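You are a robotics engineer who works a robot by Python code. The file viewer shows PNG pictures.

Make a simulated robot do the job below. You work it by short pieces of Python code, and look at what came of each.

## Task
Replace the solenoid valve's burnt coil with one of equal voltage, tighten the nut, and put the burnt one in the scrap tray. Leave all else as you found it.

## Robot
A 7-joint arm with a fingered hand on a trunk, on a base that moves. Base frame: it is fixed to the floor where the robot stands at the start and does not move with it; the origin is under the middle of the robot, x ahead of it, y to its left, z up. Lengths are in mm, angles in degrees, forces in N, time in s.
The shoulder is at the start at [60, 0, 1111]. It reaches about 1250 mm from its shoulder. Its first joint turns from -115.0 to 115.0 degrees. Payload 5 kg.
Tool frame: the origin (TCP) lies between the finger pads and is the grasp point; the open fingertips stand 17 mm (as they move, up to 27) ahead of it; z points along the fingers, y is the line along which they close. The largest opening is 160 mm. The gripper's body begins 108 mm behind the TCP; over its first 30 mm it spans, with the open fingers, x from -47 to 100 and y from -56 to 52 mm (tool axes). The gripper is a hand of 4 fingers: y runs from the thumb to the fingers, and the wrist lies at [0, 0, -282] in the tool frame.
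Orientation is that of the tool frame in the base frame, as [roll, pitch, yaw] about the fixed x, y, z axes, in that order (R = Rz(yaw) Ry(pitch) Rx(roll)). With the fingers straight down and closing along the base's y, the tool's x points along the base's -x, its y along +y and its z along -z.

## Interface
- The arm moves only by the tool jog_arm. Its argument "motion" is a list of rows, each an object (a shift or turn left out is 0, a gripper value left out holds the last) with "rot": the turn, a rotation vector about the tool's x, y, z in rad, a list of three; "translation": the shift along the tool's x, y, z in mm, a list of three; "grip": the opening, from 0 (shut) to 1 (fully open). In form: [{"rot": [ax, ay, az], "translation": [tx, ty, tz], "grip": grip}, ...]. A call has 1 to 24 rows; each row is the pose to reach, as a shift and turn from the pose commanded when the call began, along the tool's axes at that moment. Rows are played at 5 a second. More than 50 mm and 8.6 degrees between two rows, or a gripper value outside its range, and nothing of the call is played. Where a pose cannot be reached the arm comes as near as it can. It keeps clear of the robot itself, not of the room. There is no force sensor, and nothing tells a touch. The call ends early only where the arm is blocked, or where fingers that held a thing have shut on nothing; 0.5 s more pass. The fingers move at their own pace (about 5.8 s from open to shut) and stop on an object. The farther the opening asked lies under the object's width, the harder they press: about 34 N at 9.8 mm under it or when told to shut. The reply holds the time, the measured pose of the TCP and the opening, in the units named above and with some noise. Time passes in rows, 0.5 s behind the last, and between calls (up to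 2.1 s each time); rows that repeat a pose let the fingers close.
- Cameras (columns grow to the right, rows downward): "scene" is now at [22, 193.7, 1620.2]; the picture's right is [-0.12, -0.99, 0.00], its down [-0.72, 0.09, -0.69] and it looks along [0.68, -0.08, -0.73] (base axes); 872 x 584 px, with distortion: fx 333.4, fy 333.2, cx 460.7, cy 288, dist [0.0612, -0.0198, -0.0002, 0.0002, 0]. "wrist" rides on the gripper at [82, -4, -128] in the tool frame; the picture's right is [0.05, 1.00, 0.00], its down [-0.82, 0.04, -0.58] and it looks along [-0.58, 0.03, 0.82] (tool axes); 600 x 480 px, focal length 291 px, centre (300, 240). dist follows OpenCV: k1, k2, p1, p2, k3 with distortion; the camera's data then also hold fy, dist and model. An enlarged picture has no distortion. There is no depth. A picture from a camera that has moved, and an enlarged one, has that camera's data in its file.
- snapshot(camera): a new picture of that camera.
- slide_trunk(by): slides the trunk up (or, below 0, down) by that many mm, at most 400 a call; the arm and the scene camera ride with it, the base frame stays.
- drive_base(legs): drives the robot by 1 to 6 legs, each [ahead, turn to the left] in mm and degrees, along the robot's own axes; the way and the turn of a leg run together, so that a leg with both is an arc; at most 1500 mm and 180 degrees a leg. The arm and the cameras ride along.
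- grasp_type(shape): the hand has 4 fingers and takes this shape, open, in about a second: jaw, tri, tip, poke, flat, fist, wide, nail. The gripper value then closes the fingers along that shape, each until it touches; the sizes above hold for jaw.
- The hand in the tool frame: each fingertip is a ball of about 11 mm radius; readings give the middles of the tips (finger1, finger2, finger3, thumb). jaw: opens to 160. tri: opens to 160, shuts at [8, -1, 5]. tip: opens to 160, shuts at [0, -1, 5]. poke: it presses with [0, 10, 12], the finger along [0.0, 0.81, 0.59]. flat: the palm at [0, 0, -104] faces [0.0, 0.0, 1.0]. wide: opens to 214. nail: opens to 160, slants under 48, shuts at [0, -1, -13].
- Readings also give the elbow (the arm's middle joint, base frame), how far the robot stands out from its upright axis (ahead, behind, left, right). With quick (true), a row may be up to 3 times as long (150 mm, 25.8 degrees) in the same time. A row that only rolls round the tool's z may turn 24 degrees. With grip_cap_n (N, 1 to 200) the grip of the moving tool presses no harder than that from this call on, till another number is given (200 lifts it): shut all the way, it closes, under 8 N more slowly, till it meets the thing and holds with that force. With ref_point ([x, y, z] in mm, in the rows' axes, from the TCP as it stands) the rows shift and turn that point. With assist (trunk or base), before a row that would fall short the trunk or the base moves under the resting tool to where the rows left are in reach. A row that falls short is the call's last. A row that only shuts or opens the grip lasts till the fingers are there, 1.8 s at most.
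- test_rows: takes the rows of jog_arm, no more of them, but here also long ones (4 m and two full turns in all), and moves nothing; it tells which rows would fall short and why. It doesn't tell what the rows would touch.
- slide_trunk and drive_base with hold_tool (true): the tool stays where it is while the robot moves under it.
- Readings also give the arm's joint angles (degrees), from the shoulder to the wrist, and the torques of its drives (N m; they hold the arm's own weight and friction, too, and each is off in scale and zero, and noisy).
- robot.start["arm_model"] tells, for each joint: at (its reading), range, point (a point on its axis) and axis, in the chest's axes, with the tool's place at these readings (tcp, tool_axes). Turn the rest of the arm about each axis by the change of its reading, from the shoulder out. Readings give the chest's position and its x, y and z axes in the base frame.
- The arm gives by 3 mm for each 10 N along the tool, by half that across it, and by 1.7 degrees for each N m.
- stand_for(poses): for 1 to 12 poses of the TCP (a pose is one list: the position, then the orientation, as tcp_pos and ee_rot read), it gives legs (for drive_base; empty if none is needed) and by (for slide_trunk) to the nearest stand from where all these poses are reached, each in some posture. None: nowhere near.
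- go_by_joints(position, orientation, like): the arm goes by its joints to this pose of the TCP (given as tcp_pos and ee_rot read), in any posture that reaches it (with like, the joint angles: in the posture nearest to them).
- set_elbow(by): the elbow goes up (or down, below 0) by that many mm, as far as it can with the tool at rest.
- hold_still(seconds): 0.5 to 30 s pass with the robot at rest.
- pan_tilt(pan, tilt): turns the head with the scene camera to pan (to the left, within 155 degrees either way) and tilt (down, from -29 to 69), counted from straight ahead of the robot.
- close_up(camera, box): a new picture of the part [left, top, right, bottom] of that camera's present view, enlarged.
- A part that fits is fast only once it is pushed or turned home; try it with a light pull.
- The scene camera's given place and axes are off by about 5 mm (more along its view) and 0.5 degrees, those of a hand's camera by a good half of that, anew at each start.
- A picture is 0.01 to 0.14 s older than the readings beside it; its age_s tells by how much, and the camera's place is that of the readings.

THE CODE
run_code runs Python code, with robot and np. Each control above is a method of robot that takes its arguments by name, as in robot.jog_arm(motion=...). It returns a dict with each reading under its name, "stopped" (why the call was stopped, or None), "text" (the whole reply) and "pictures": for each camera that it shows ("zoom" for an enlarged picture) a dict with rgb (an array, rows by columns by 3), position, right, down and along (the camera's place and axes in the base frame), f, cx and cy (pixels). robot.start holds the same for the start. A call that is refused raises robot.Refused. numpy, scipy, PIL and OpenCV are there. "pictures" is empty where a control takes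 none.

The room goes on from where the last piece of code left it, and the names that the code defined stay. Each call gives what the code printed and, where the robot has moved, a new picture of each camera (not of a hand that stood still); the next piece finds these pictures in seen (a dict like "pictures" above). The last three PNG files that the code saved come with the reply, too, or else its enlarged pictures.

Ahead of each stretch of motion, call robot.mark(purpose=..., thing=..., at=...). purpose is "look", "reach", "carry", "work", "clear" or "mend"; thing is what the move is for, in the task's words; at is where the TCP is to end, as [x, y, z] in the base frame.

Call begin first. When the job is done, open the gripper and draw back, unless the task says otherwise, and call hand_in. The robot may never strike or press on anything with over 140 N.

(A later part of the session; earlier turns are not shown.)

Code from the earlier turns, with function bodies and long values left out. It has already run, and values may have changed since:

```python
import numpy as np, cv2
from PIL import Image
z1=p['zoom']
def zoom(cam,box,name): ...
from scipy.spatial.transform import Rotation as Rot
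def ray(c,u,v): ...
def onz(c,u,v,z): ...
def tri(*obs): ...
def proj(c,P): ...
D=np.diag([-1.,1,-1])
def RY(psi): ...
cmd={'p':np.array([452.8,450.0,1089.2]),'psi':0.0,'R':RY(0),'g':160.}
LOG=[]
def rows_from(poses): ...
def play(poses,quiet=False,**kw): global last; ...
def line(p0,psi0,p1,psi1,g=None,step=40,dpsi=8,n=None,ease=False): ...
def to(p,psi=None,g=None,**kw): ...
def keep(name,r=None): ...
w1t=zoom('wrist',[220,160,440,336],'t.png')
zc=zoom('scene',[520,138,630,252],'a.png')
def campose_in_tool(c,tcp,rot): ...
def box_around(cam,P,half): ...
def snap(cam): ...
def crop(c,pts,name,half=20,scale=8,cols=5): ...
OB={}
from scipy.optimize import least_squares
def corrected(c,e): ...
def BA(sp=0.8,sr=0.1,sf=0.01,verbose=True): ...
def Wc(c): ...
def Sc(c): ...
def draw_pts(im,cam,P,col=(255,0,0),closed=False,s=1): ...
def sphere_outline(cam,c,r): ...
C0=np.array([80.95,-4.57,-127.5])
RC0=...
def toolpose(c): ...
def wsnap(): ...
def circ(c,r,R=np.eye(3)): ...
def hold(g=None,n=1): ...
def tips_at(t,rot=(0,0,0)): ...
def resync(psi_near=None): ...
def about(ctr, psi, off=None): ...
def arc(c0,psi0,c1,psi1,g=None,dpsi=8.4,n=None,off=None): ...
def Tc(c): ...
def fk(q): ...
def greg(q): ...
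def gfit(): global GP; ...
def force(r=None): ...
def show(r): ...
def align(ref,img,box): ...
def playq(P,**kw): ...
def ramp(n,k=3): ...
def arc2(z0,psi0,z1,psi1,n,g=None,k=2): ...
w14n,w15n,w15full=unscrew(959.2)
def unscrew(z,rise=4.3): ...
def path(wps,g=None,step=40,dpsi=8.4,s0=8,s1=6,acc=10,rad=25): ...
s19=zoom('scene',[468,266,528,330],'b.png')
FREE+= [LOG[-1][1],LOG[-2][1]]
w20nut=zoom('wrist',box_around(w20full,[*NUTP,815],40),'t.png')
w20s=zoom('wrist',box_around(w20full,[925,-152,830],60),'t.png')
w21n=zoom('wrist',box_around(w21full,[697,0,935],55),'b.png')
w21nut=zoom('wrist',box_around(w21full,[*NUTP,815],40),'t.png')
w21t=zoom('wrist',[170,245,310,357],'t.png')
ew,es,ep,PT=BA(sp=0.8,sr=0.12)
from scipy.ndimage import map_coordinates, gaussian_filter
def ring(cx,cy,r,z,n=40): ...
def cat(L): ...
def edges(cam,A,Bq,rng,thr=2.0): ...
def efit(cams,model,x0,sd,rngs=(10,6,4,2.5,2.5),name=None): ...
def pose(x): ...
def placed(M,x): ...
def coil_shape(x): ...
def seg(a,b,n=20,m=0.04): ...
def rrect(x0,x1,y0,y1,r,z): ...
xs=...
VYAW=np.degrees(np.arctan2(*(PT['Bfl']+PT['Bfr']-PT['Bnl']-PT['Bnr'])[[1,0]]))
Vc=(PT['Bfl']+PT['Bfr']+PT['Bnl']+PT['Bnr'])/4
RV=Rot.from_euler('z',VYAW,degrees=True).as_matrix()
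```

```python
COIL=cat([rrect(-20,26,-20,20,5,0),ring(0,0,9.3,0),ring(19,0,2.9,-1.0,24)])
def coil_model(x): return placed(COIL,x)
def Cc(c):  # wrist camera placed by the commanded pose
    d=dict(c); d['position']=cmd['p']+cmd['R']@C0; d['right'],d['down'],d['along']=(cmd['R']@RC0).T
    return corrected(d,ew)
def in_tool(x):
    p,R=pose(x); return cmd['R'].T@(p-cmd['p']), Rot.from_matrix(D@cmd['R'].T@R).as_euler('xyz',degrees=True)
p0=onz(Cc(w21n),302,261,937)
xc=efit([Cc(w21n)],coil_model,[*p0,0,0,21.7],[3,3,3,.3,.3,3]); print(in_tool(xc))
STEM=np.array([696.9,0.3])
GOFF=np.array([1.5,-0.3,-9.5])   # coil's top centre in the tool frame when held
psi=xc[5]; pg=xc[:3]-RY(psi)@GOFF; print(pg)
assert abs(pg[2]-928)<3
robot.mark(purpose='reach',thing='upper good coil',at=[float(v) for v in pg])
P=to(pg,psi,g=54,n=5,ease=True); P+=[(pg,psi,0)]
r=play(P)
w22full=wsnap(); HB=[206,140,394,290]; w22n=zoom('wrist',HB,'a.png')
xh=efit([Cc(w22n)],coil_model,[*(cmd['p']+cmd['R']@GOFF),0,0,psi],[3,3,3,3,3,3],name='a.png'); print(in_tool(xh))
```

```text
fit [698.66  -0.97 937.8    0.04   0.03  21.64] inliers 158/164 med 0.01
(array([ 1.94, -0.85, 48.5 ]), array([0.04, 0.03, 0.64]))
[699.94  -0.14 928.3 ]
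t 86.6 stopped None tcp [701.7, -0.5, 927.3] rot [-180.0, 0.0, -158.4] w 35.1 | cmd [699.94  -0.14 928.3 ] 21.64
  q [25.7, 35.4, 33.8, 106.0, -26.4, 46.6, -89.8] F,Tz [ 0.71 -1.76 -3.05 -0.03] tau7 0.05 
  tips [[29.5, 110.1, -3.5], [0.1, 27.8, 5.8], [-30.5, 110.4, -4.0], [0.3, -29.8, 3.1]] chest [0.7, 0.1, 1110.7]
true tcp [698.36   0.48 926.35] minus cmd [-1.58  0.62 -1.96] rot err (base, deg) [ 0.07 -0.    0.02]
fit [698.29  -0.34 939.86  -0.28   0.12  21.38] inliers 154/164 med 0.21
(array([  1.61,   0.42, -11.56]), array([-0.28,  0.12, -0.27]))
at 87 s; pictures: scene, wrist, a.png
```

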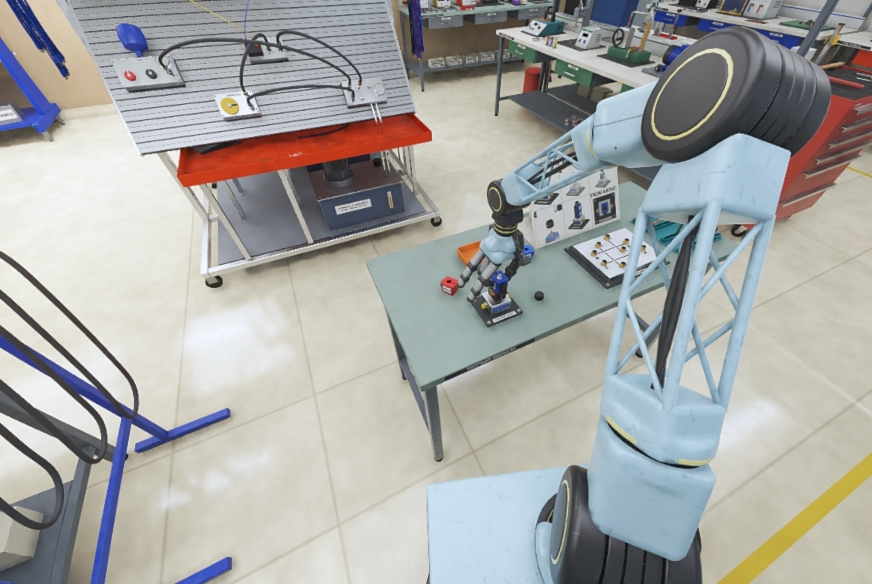

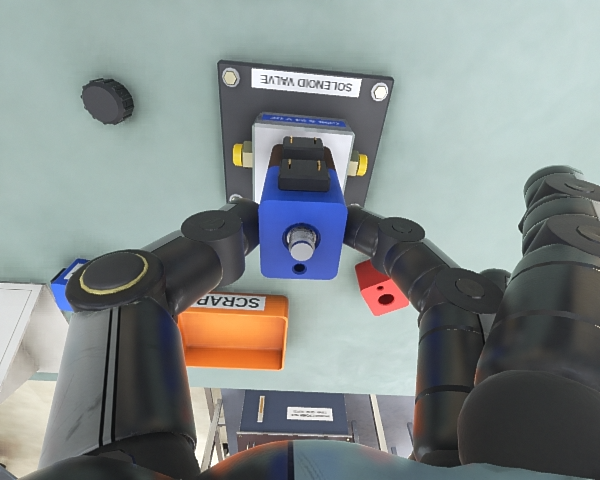

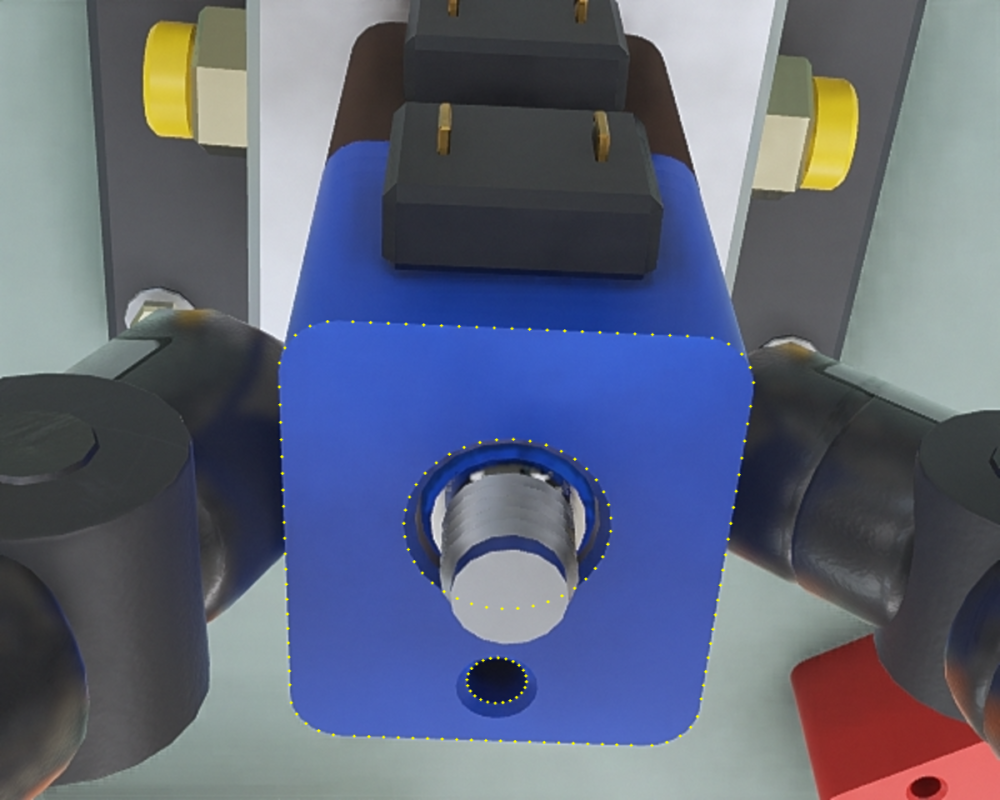

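```python
STEM_CMD=xh[:2].copy()
PARK=np.array([634.,148.]); pe=np.array([*PARK,829.0])
robot.mark(purpose='carry',thing='upper good coil',at=[float(v) for v in pe])
p0=cmd['p']+[0,-0.4,0]
r=play([(p0+[0,0,4],20.5,None),(p0+[0,0,12],19.6,None),(p0+[0,0,22],19.6,None),(p0+[0,0,32],19.6,None)])
assert not r['stopped'] and force()[2]>-8
P=path([(p0+[0,0,85],19.6),([*PARK,985],19.6),(pe,19.6)],s0=10,acc=8,s1=4,rad=22)
print(len(P)); r=play(P)
w23full=wsnap(); w23n=zoom('wrist',HB,'a.png')
xh=efit([Cc(w23n)],coil_model,[*(cmd['p']+cmd['R']@[1.6,0.4,-11.5]),0,0,19.4],[3,3,3,3,3,3],name='a.png'); print(in_tool(xh))
s23=zoom('scene',[468,266,528,330],'b.png')
```

```text
t 87.9 stopped None tcp [699.8, -1.3, 959.5] rot [-180.0, 0.1, -160.2] w 35.0 | cmd [699.94  -0.54 960.3 ] 19.6
  q [26.7, 32.8, 34.9, 105.2, -24.0, 49.4, -90.0] F,Tz [ 0.71  1.74 -4.44 -0.02] tau7 0.04 
  tips [[30.3, 96.7, 3.9], [0.2, 28.4, 6.0], [-30.8, 96.1, 4.0], [-0.3, -28.5, 3.2]] chest [1.0, 0.3, 1110.7]
14
t 91.1 stopped None tcp [632.6, 147.5, 829.1] rot [-180.0, 0.0, -160.2] w 35.0 | cmd [634. 148. 829.] 19.6
  q [7.9, 39.3, 27.9, 114.6, -32.2, 33.8, -67.8] F,Tz [-0.42 -0.08 -2.24  0.05] tau7 0.13 
  tips [[28.8, 93.9, 3.7], [0.2, 28.4, 6.0], [-30.0, 94.5, 4.3], [-0.3, -28.5, 3.2]] chest [0.7, 0.3, 1110.7]
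true tcp [632.25 147.99 828.22] minus cmd [-1.75 -0.01 -0.78] rot err (base, deg) [0.02 0.07 0.21]
fit [632.25 148.11 840.77  -0.28   0.1   19.44] inliers 157/164 med 0.24
(array([  1.61,   0.69, -11.77]), array([-0.28,  0.1 , -0.16]))
at 91 s; pictures: scene, wrist, a.png, b.png
```

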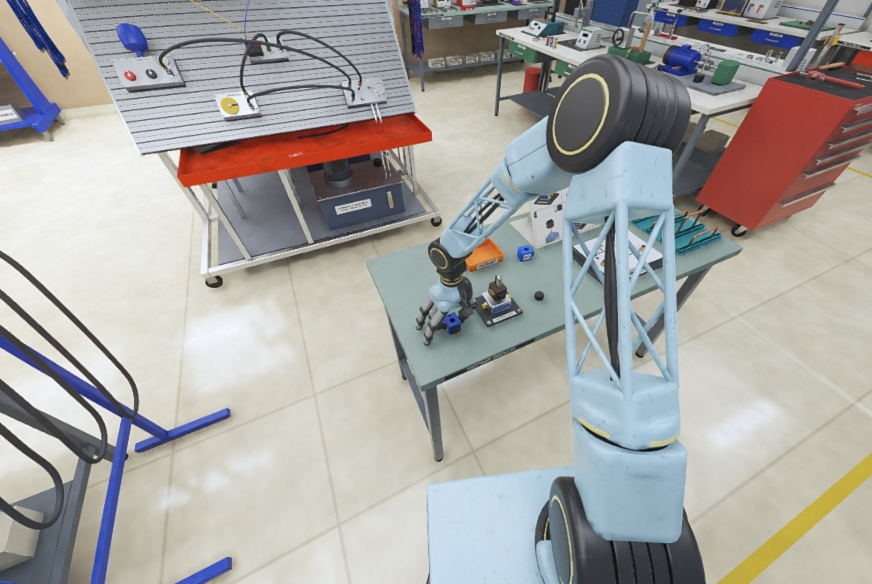

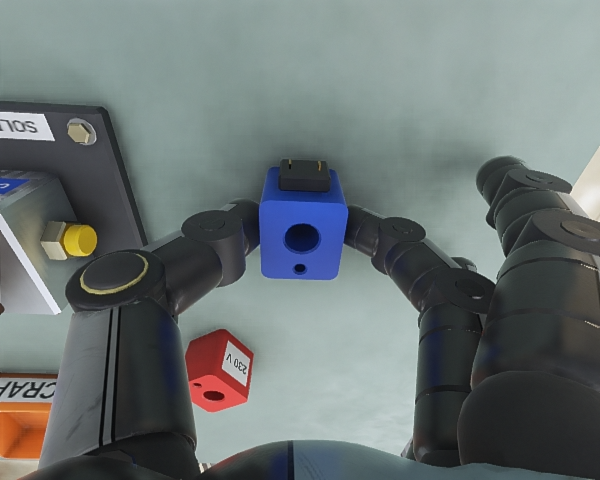

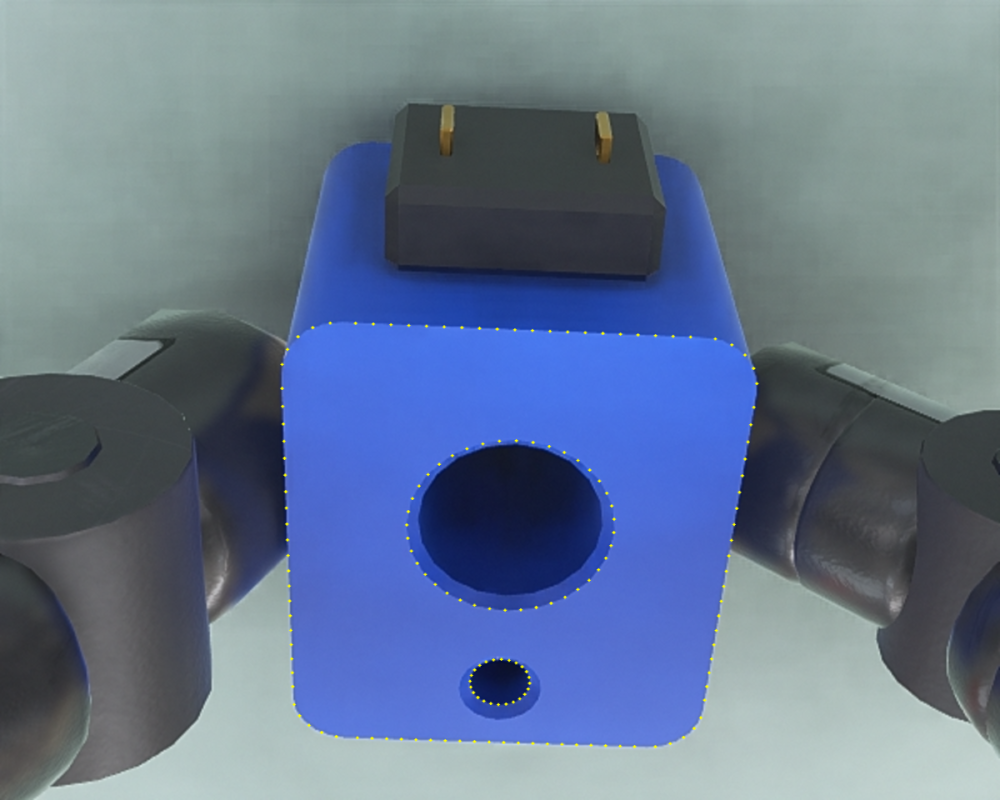

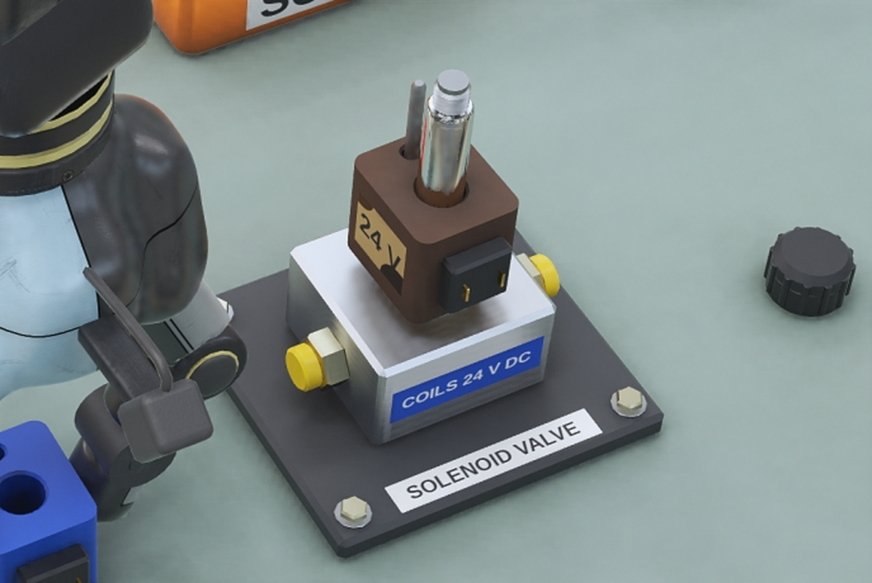

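```python
r=play(to(cmd['p']+[0,0,-2.0],n=1))
assert force()[2]>-1.2
PARK_CMD=cmd['p'].copy()+[0,0,0.5]
robot.mark(purpose='clear',thing='upper good coil',at=[float(v) for v in PARK_CMD])
r=play(hold(58),quiet=True)
pa=np.array([*STEM_CMD,945])-RY(21)@[1.5,0.3,0]
robot.mark(purpose='reach',thing='burnt coil',at=[float(pa[0]),float(pa[1]),888.])
P=path([([*PARK,985],19.6),([pa[0],pa[1],992],21),(pa,21)],g=58,s0=10,acc=10,s1=8,rad=22)
print(len(P)); r=play(P)
w24full=wsnap(); w24n=zoom('wrist',box_around(w24full,[697,0,897],60),'a.png')
w24p=zoom('wrist',box_around(w24full,[*PARK,830],60),'b.png')
xc=efit([Cc(w24n)],coil_model,[*STEM_CMD,898,0,0,21.3],[3,3,3,.3,.3,3],name='a.png'); print(in_tool(xc))
```

```text
t 91.6 stopped None tcp [634.8, 148.3, 829.2] rot [-180.0, 0.1, -160.2] w 35.0 | cmd [634. 148. 827.] 19.6
  q [7.9, 39.4, 27.9, 114.5, -32.2, 33.7, -67.8] F,Tz [-0.46 -1.36  3.26 -0.01] tau7 0.05 
  tips [[28.8, 93.9, 3.7], [0.2, 28.4, 6.0], [-30.0, 94.5, 4.3], [-0.3, -28.5, 3.2]] chest [0.5, 0.2, 1110.8]
12
t 96.6 stopped None tcp [702.4, -0.4, 945.3] rot [179.9, 0.0, -159.1] w 58.6 | cmd [699.8   -0.08 945.  ] 21.0
  q [26.1, 34.1, 34.4, 105.3, -25.0, 48.4, -90.3] F,Tz [-0.03 -0.4   0.76  0.03] tau7 0.11 
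  tips [[29.7, 125.2, -15.0], [1.1, 39.8, 5.8], [-30.0, 124.8, -15.0], [0.4, -41.9, 3.8]] chest [0.5, 0.3, 1110.4]
true tcp [699.16   1.44 944.98] minus cmd [-0.64  1.52 -0.02] rot err (base, deg) [0.03 0.1  0.08]
fit [697.72  -0.74 898.17  -0.15  -0.03  21.2 ] inliers 131/164 med 0.24
(array([ 2.18,  0.13, 46.83]), array([-0.15, -0.03,  0.2 ]))
at 97 s; pictures: scene, wrist, b.png, a.png
```

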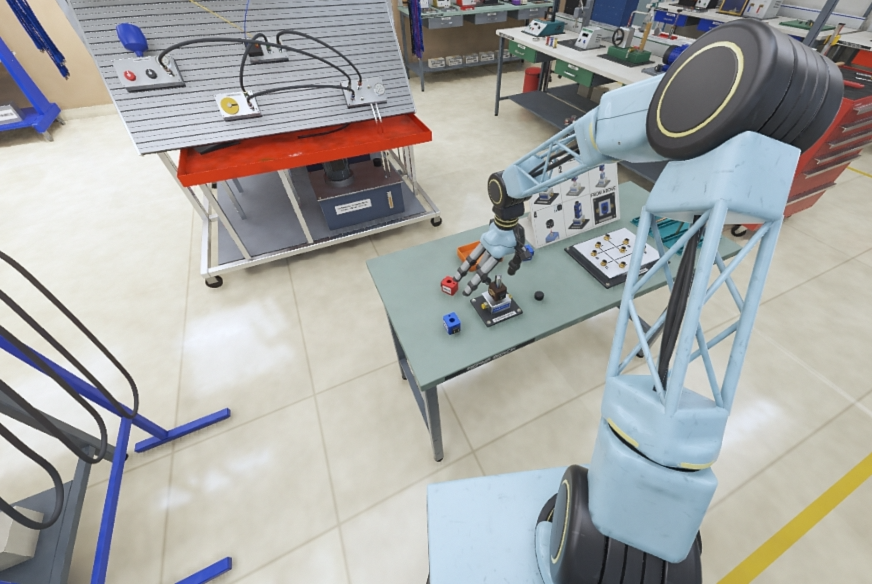

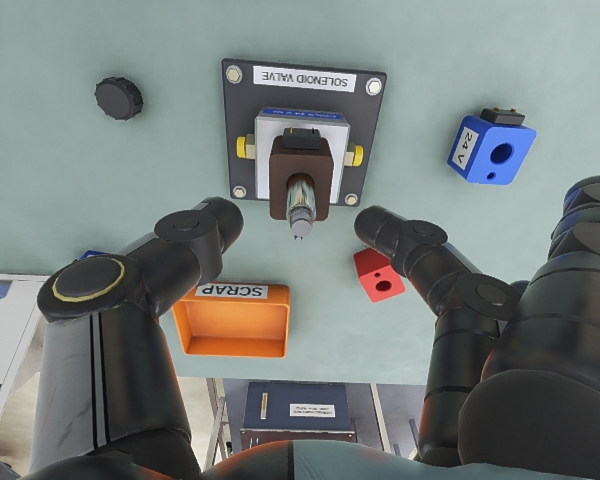

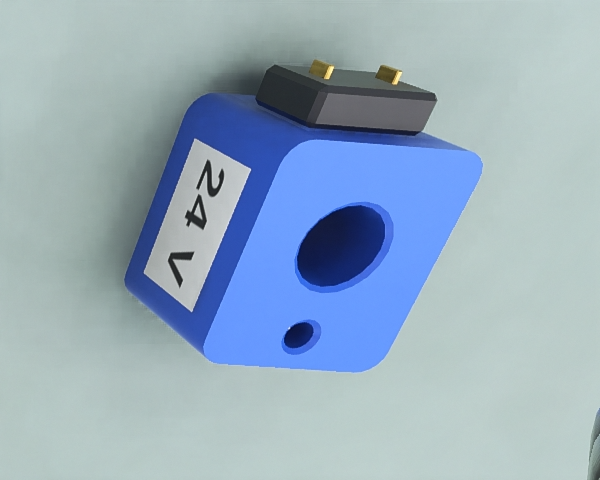

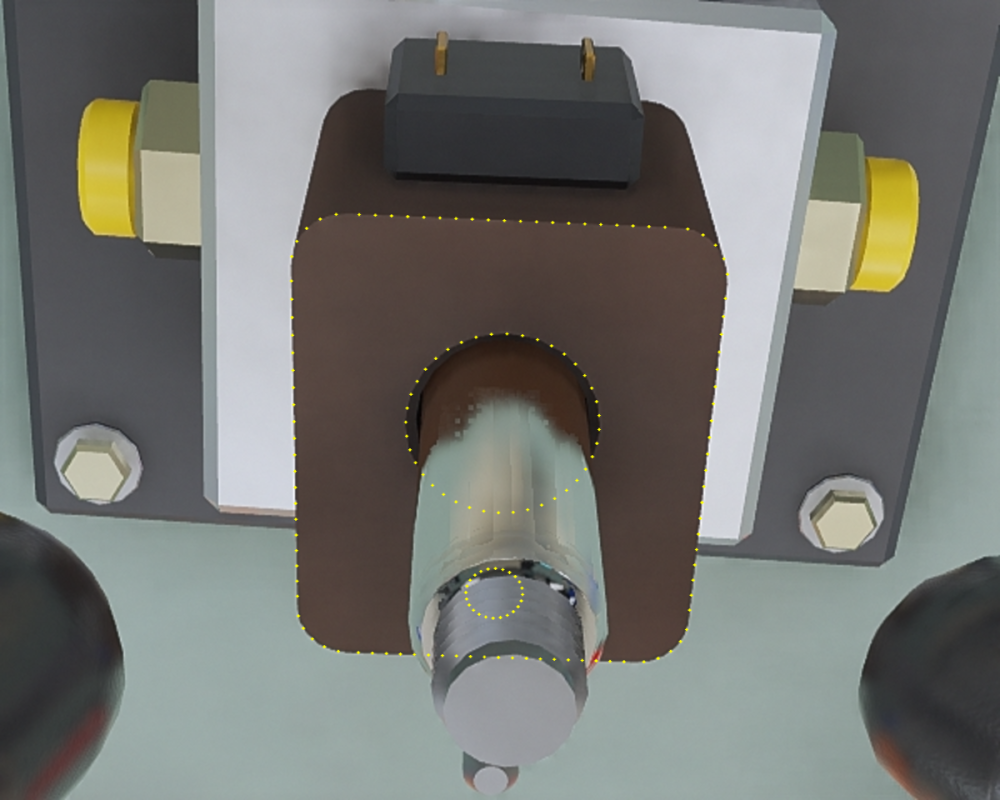

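```python
cs=[tri((Sc(z1),*a),(Wc(w1t),*b)) for a,b in [((277,135),(475,352)),((432,85),(304,447)),((506,164),(200,368)),((342,223),(375,251))]]
print(cs); TC=np.mean([c[0] for c in cs],0); print(TC,[RV.T@(c[0]-TC) for c in cs])
psi=xc[5]; G2=np.array([1.5,0.2,-3.8]); pg=xc[:3]-RY(psi)@G2; print(pg)
robot.mark(purpose='reach',thing='burnt coil',at=[float(v) for v in pg])
r=play(to(pg,psi,g=54,n=4,ease=True)+[(pg,psi,0)])
w25n=zoom('wrist',HB,'a.png')
xh=efit([Cc(w25n)],coil_model,[*(cmd['p']+cmd['R']@(G2+[0,0,-1.5])),0,0,psi],[3,3,3,3,3,3],name='a.png'); print(in_tool(xh))
assert 32<r['width']<40
robot.mark(purpose='carry',thing='burnt coil',at=[float(TC[0]),float(TC[1]),836.])
p0=cmd['p'].copy()
r=play([(p0+[0,0,4],20.3,None),(p0+[0,0,12],19.5,None),(p0+[0,0,25],19.5,None),(p0+[0,0,38],19.5,None),(p0+[0,0,50],19.5,None)])
w26full=wsnap(); w26v=zoom('wrist',[190,30,420,214],'b.png'); w26n=zoom('wrist',HB,'c.png')
```

```text
[(array([966.6 ,  97.05, 835.53]), [0.49, 0.49]), (array([984.08, -24.37, 859.  ]), [0.52, 0.52]), (array([918.06, -70.52, 831.24]), [0.03, 0.03]), (array([870.66,  60.21, 828.5 ]), [0.14, 0.14])]
[934.85  15.59 838.57] [array([56.98, 66.3 , -3.04]), array([ 33.18, -54.04,  20.43]), array([-44.42, -75.66,  -7.32]), array([-45.74,  63.39, -10.07])]
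[699.19  -0.39 894.37]
t 100.2 stopped None tcp [700.0, 1.1, 895.2] rot [179.9, 0.0, -159.1] w 35.4 | cmd [699.19  -0.39 894.37] 21.2
  q [24.2, 37.6, 31.9, 106.6, -27.7, 43.7, -88.1] F,Tz [ 0.16 -1.04 -2.31 -0.  ] tau7 0.07 
  tips [[30.6, 96.1, 3.6], [0.1, 26.7, 5.5], [-30.5, 96.3, 3.3], [0.8, -29.3, 3.1]] chest [0.7, 0.2, 1110.4]
fit [698.09  -1.22 898.82  -0.66   0.42  20.59] inliers 127/164 med 0.25
(array([ 1.32, -0.38, -4.44]), array([-0.66,  0.42, -0.61]))
t 101.7 stopped None tcp [699.0, 1.2, 945.1] rot [180.0, 0.2, -160.3] w 35.4 | cmd [699.19  -0.39 944.37] 19.5
  q [25.9, 33.7, 34.0, 105.7, -24.6, 47.9, -89.3] F,Tz [ 2.45 -0.53 -1.98  0.01] tau7 0.08 
  tips [[29.9, 95.3, 3.8], [0.1, 26.7, 5.5], [-29.9, 94.0, 5.1], [0.8, -29.3, 3.1]] chest [1.0, 0.2, 1110.4]
true tcp [698.07   0.86 945.11] minus cmd [-1.12  1.25  0.73] rot err (base, deg) [ 0.11 -0.11  0.3 ]
at 102 s; pictures: scene, wrist, a.png, b.png, c.png
```

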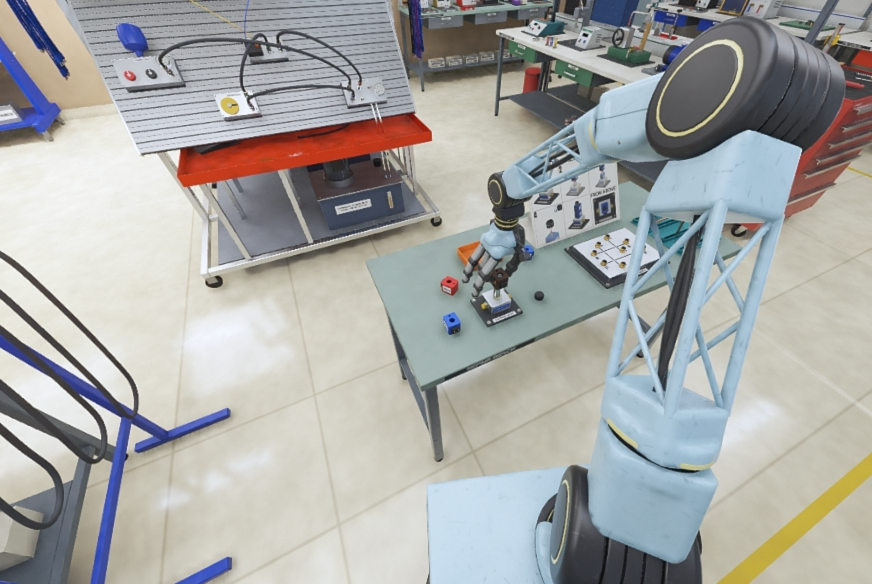

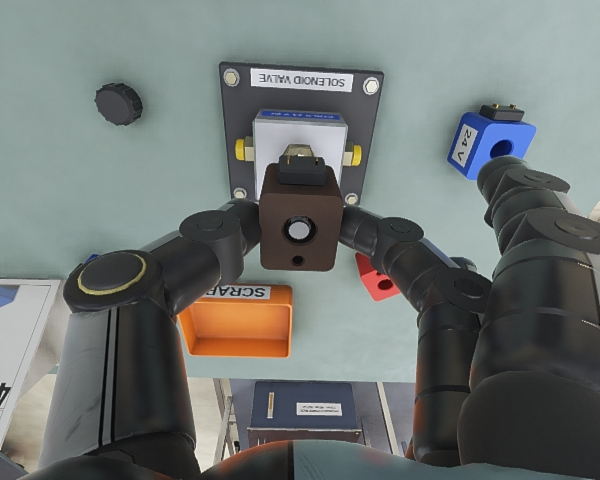

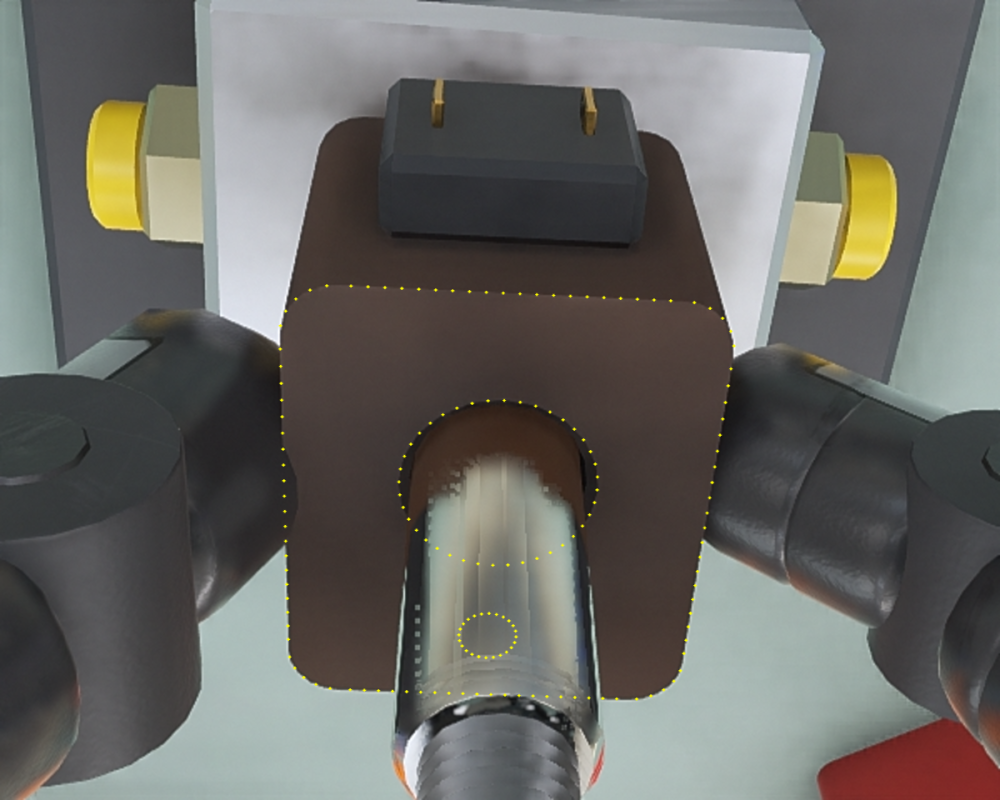

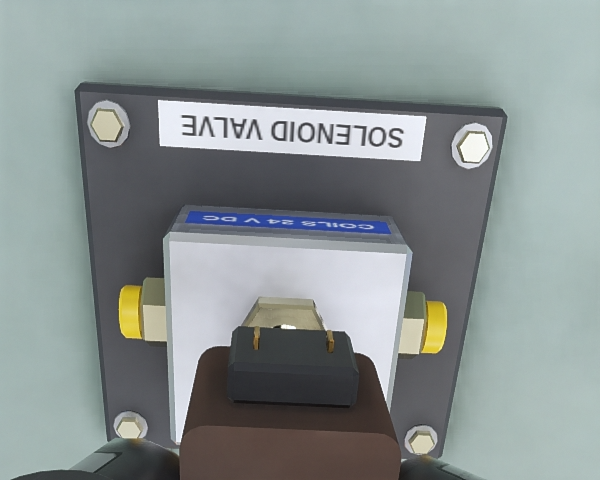

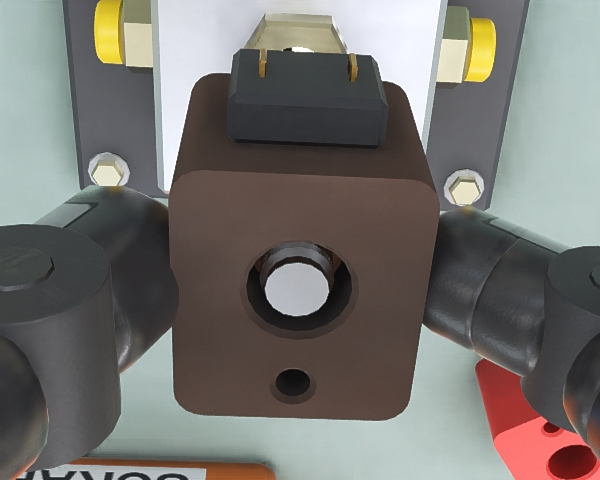

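```python
for z in (829,833): print([onz(Sc(z1),*a,z).round(0) for a in [(277,135),(432,85),(506,164),(342,223)]])
def tray_model(x): return placed(rrect(-x[6],x[6],-x[7],x[7],8,0),x)
xtr=efit([Sc(z1),Wc(w21t),Wc(w15full)],tray_model,[938,12,831,0,0,19.4,52,68],[10,10,5,.01,.01,2,5,5],rngs=(12,8,5,3,3),name='a.png')
```

```text
[array([974.,  96., 829.]), array([1021.,  -33.,  829.]), array([921., -71., 829.]), array([870.,  60., 829.])]
[array([969.,  97., 833.]), array([1016.,  -32.,  833.]), array([916., -70., 833.]), array([866.,  61., 833.])]
fit [937.16  13.26 835.25  -0.    -0.    19.74  56.82  67.51] inliers 178/300 med 0.48
at 102 s; pictures: none, as the robot has not moved
```

```python
TRAY=np.array([940.,13.5])
P=path([(cmd['p']+[0,0,72],19.5),([*TRAY,930],19.5),([*TRAY,838],19.5)],s0=12,acc=8,s1=4,rad=24)
print(len(P),[p[0].round(0).tolist() for p in P]); r=play(P)
w27full=wsnap(); s27=zoom('scene',[468,266,528,330],'b.png'); _=zoom('scene',[440,220,520,280],'a.png')
```

```text
15 [[699.0, -0.0, 955.0], [699.0, -0.0, 974.0], [700.0, -0.0, 1000.0], [727.0, 1.0, 1007.0], [761.0, 3.0, 994.0], [796.0, 5.0, 982.0], [831.0, 7.0, 969.0], [865.0, 9.0, 957.0], [900.0, 11.0, 944.0], [932.0, 13.0, 928.0], [940.0, 14.0, 897.0], [940.0, 14.0, 871.0], [940.0, 14.0, 853.0], [940.0, 14.0, 842.0], [940.0, 14.0, 838.0]]
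t 105.2 stopped None tcp [939.9, 13.2, 838.1] rot [179.9, 0.1, -160.3] w 35.4 | cmd [940.   13.5 838. ] 19.5
  q [12.4, 64.4, 29.2, 58.3, -29.2, 63.6, -94.6] F,Tz [ 0.48  0.32  1.59 -0.04] tau7 0.03 
  tips [[30.6, 95.1, 5.4], [0.1, 26.7, 5.5], [-29.9, 94.0, 5.1], [0.8, -29.3, 3.1]] chest [0.6, 0.3, 1110.3]
true tcp [938.41  14.5  838.47] minus cmd [-1.59  1.    0.47] rot err (base, deg) [0.25 0.13 0.32]
at 105 s; pictures: scene, wrist, b.png, a.png
```

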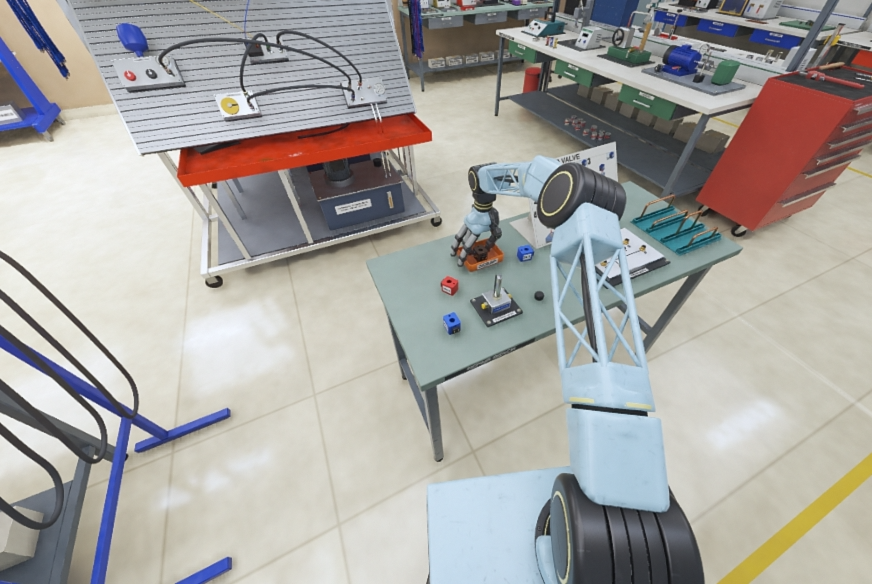

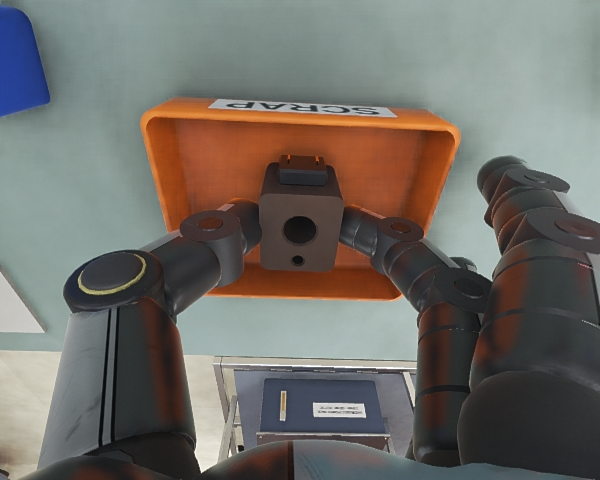

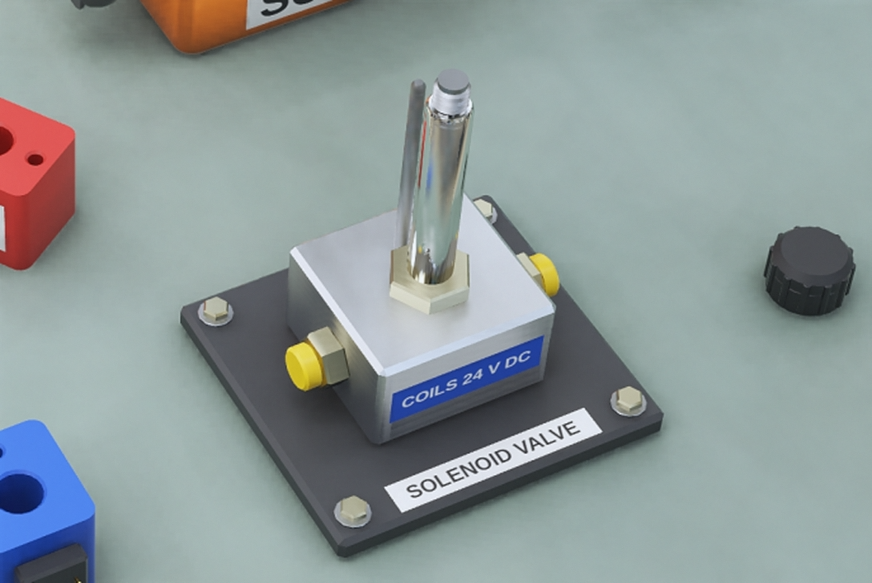

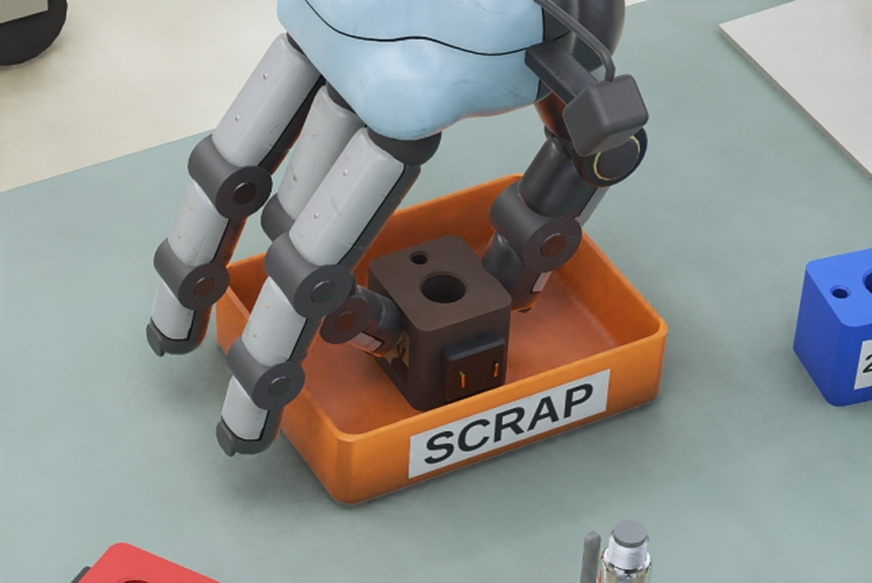

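```python
c=Sc(zc); bl=onz(c,243,566,799); b2=onz(c,610,437,799); u=(b2-bl)/np.linalg.norm(b2-bl)
o,d=ray(c,178,145); tl=o+d*((bl-o)@u)/(d@u); print(bl,u,tl)
SP=np.array([926.4,-153.6]); PS=100.6
ps=np.array([*SP,838.8])-np.array([-1.6,0.3,0])-RY(PS)@GOFF; print(ps)
P=path([([*TRAY,915],24),([ps[0],ps[1],915],96),([ps[0],ps[1],882],PS)],g=58,s0=8,acc=10,s1=10,rad=25)
print(len(P)); print(robot.test_rows(motion=rows_from(P+[(ps,PS,58)]))['text'])
```

```text
[ 967.61 -210.23  799.  ] [ 0.34 -0.94  0.  ] [1109.08 -158.59 1061.33]
[ 927.43 -152.48  829.3 ]
15
every row is in reach
fingertips at the last pose, as now bent (base frame): [[840.0, -199.0, 824.0], [901.0, -157.0, 824.0], [830.0, -140.0, 824.0], [956.0, -147.0, 826.0]]
at 105 s; pictures: scene, wrist
```

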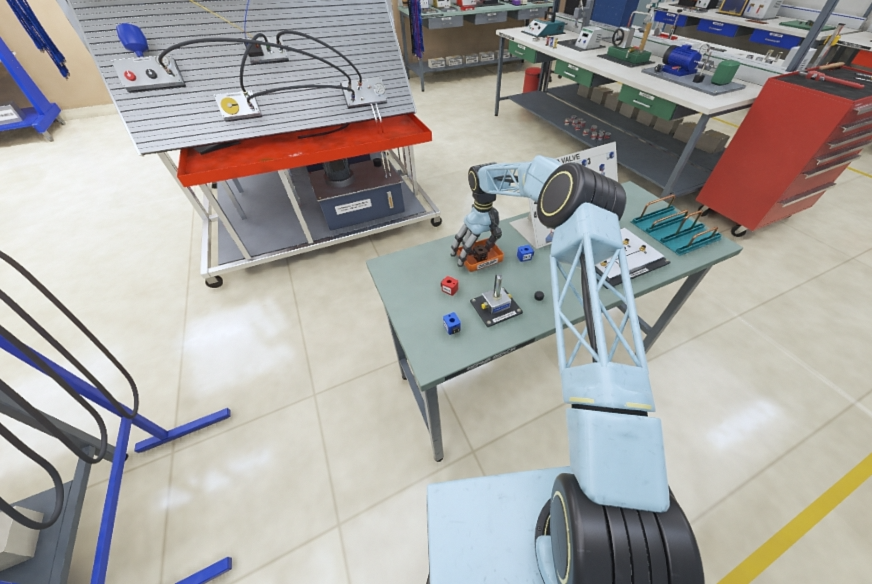

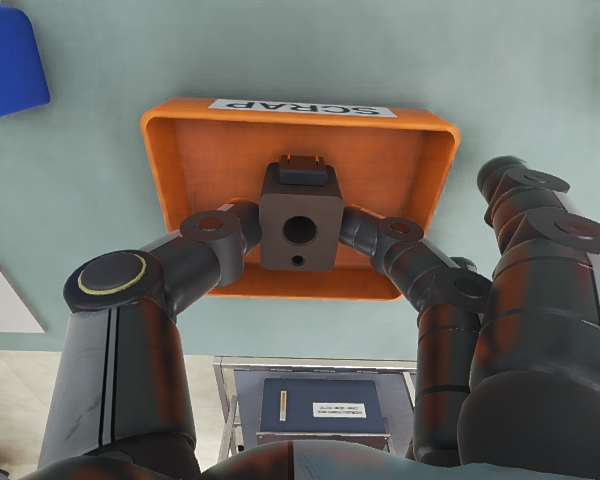

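```python
robot.mark(purpose='clear',thing='burnt coil',at=[940.,13.5,837.2])
p=np.array([*TRAY,837.2])
r=play([(p,19.5,None),(p,19.5,51)])
robot.mark(purpose='reach',thing='spare 24 V coil',at=[float(v) for v in ps])
P=path([([*TRAY,915],19.5),([ps[0],ps[1],915],96),([ps[0],ps[1],878],PS)],g=58,s0=8,acc=10,s1=10,rad=25)
P=[(a,b,51 if i<3 else 58) for i,(a,b,_) in enumerate(P)]
r=play(P)
if r['stopped']: resync()
w28full=wsnap(); w28n=zoom('wrist',box_around(w28full,[*SP,838],60),'a.png')
xc=efit([Cc(w28n)],coil_model,[*(SP+[1.6,-0.3]),839.3,0,0,PS],[3,3,3,.3,.3,3],rngs=(16,10,6,4,2.5,2.5),name='a.png'); print(in_tool(xc))
```

```text
t 107.6 stopped None tcp [941.9, 12.9, 835.6] rot [180.0, 0.1, -160.3] w 52.9 | cmd [940.   13.5 837.2] 19.5
  q [12.3, 64.7, 29.1, 58.2, -29.3, 63.5, -94.6] F,Tz [ 0.1  -0.26  0.49 -0.  ] tau7 0.07 
  tips [[30.0, 124.3, -14.2], [0.3, 35.3, 5.4], [-30.7, 125.1, -15.4], [-0.4, -39.3, 3.0]] chest [0.8, 0.3, 1110.2]
t 111.1 stopped None tcp [927.4, -154.1, 879.0] rot [179.9, 0.3, -79.6] w 58.3 | cmd [ 927.43 -152.48  878.  ] 100.6
  q [36.4, 77.7, 72.9, 57.4, -70.0, 82.7, -172.5] F,Tz [ 0.68 -0.12  0.47  0.02] tau7 0.09 
  tips [[30.0, 124.3, -14.2], [0.7, 39.0, 5.6], [-30.7, 125.1, -15.4], [0.0, -40.9, 4.1]] chest [0.6, 0.2, 1110.6]
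true tcp [ 925.18 -153.87  878.  ] minus cmd [-2.25 -1.39  0.  ] rot err (base, deg) [ 0.16  0.23 -0.12]
fit [ 927.11 -151.9   839.65   -0.06    0.3   100.64] inliers 164/164 med 0.22
(array([-0.63,  0.21, 38.35]), array([-0.06,  0.3 ,  0.04]))
at 111 s; pictures: scene, wrist, a.png
```

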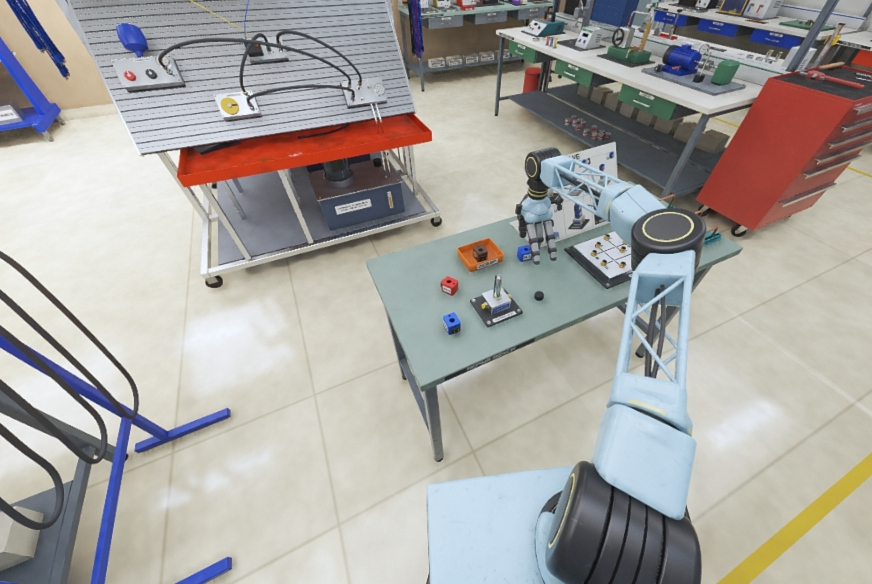

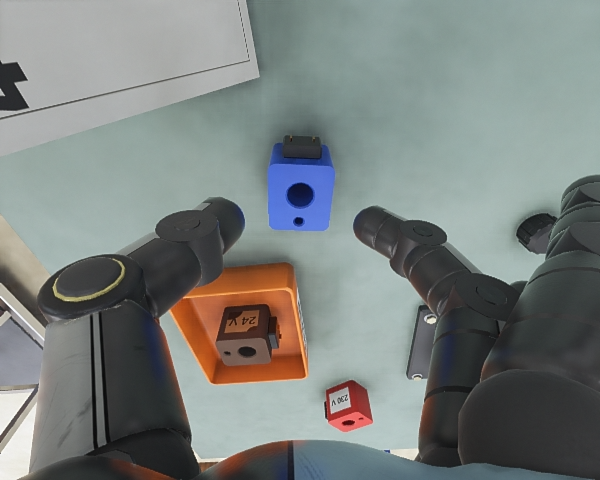

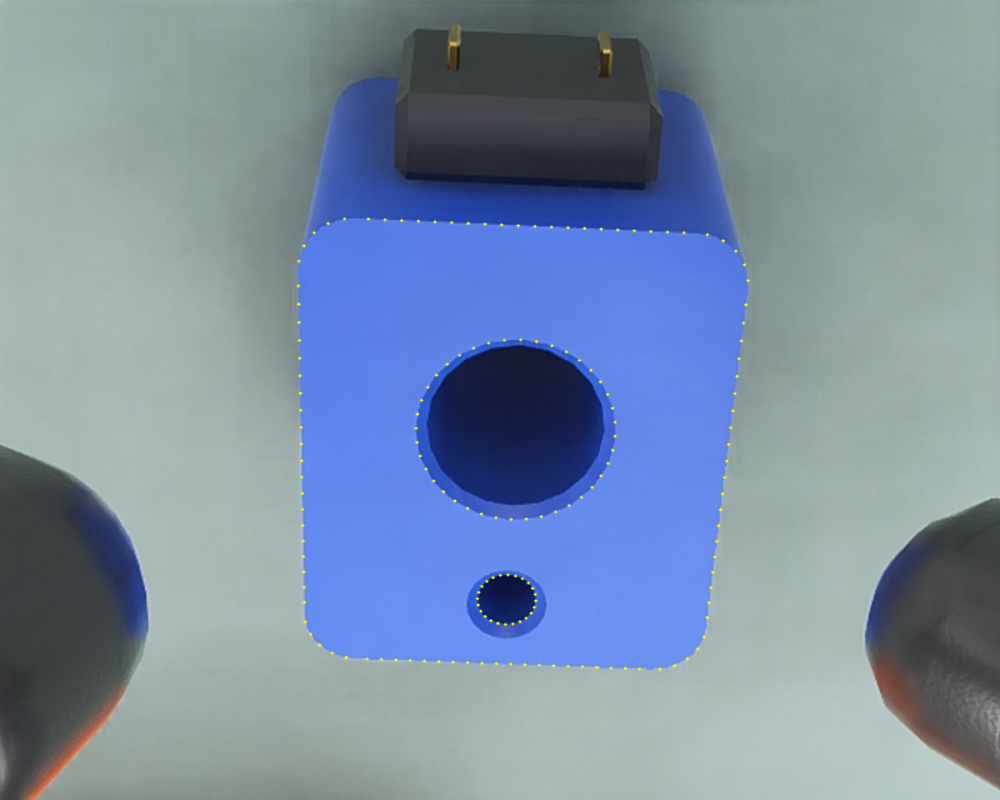

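```python
FREE+=[LOG[-1][1],LOG[-2][1]]; gfit()
GOFF=np.array([1.5,0.2,-9.5])
psi=PS; pg=xc[:3]-RY(psi)@GOFF; print(pg)
r=play(to(pg,psi,g=54,n=4,ease=True)+[(pg,psi,0)])
assert not r['stopped'] and 32<r['width']<40
w29n=zoom('wrist',HB,'a.png')
xh=efit([Cc(w29n)],coil_model,[*(cmd['p']+cmd['R']@(GOFF+[0,0,-1])),0,0,psi],[3,3,3,3,3,3],name='a.png'); hp,hr=in_tool(xh); print(hp,hr)
STEM_CMD=np.array([698.4,-0.4])
PV=VYAW-0.2-hr[2]; pv=np.array([*STEM_CMD,998])-RY(PV)@hp; print(pv,PV)
robot.mark(purpose='carry',thing='spare 24 V coil',at=[float(pv[0]),float(pv[1]),float(pv[2]-100)])
P=path([(pg+[-4,0,80],psi-3),([815,-75,1003],55),(pv+[0,0,22],PV+1),(pv,PV)],s0=8,acc=10,s1=5,rad=30)
print(len(P),[[*p[0].round(0).tolist(),round(p[1])] for p in P]); r=play(P)
if r['stopped']: resync()
w30full=wsnap(); w30n=zoom('wrist',HB,'a.png'); w30v=zoom('wrist',[200,35,410,203],'b.png')
xh=efit([Cc(w30n)],coil_model,[*(cmd['p']+cmd['R']@hp),0,0,PV],[3,3,3,3,3,3],name='a.png'); hp,hr=in_tool(xh); print(hp,hr)
s30=zoom('scene',[468,250,528,310],'c.png')
```

```text
[ 927.03 -150.39  830.15]
t 113.9 stopped None tcp [927.0, -150.9, 830.3] rot [179.9, 0.3, -79.6] w 34.5 | cmd [ 927.03 -150.39  830.15] 100.6
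  q [36.3, 80.5, 71.7, 58.2, -71.8, 79.9, -171.6] F,Tz [ 0.23 -0.04 -2.24 -0.03] tau7 0.05 
  tips [[30.2, 111.0, -3.8], [0.5, 26.7, 5.7], [-30.0, 106.1, 0.1], [0.2, -29.3, 2.4]] chest [0.8, 0.1, 1110.7]
fit [ 926.99 -153.54  841.     -0.95    0.37  100.66] inliers 160/164 med 0.24
[  3.08   0.62 -10.84] [-0.95  0.37  0.06]
[701.51   0.03 987.16] 19.12797812738861
16 [[927.0, -150.0, 838.0, 100], [926.0, -150.0, 854.0, 100], [925.0, -150.0, 880.0, 99], [915.0, -145.0, 913.0, 95], [896.0, -131.0, 934.0, 87], [876.0, -118.0, 951.0, 79], [856.0, -104.0, 968.0, 71], [837.0, -90.0, 985.0, 63], [816.0, -76.0, 998.0, 56], [792.0, -60.0, 1004.0, 48], [767.0, -43.0, 1006.0, 40], [741.0, -26.0, 1007.0, 32], [719.0, -12.0, 1008.0, 26], [704.0, -2.0, 1004.0, 21], [702.0, 0.0, 992.0, 19], [702.0, 0.0, 987.0, 19]]
t 117.6 stopped None tcp [702.1, -2.1, 986.9] rot [-179.8, 0.0, -160.5] w 34.5 | cmd [701.51   0.03 987.16] 19.13
  q [48.5, 51.1, 73.2, 103.9, -53.4, 68.5, -67.1] F,Tz [ 0.44 -0.28 -4.29 -0.02] tau7 0.06 
  tips [[31.1, 95.0, 3.8], [0.1, 28.4, 6.0], [-29.9, 105.2, 0.8], [-0.2, -28.3, 2.9]] chest [0.7, 0.1, 1110.5]
true tcp [698.84  -2.67 986.61] minus cmd [-2.67 -2.69 -0.55] rot err (base, deg) [-0.06 -0.03  0.4 ]
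fit [698.3   -0.34 998.03  -1.29   0.17  19.18] inliers 158/164 med 0.24
[  3.15   0.71 -10.87] [-1.29  0.17  0.05]
at 118 s; pictures: scene, wrist, b.png, a.png, c.png
```

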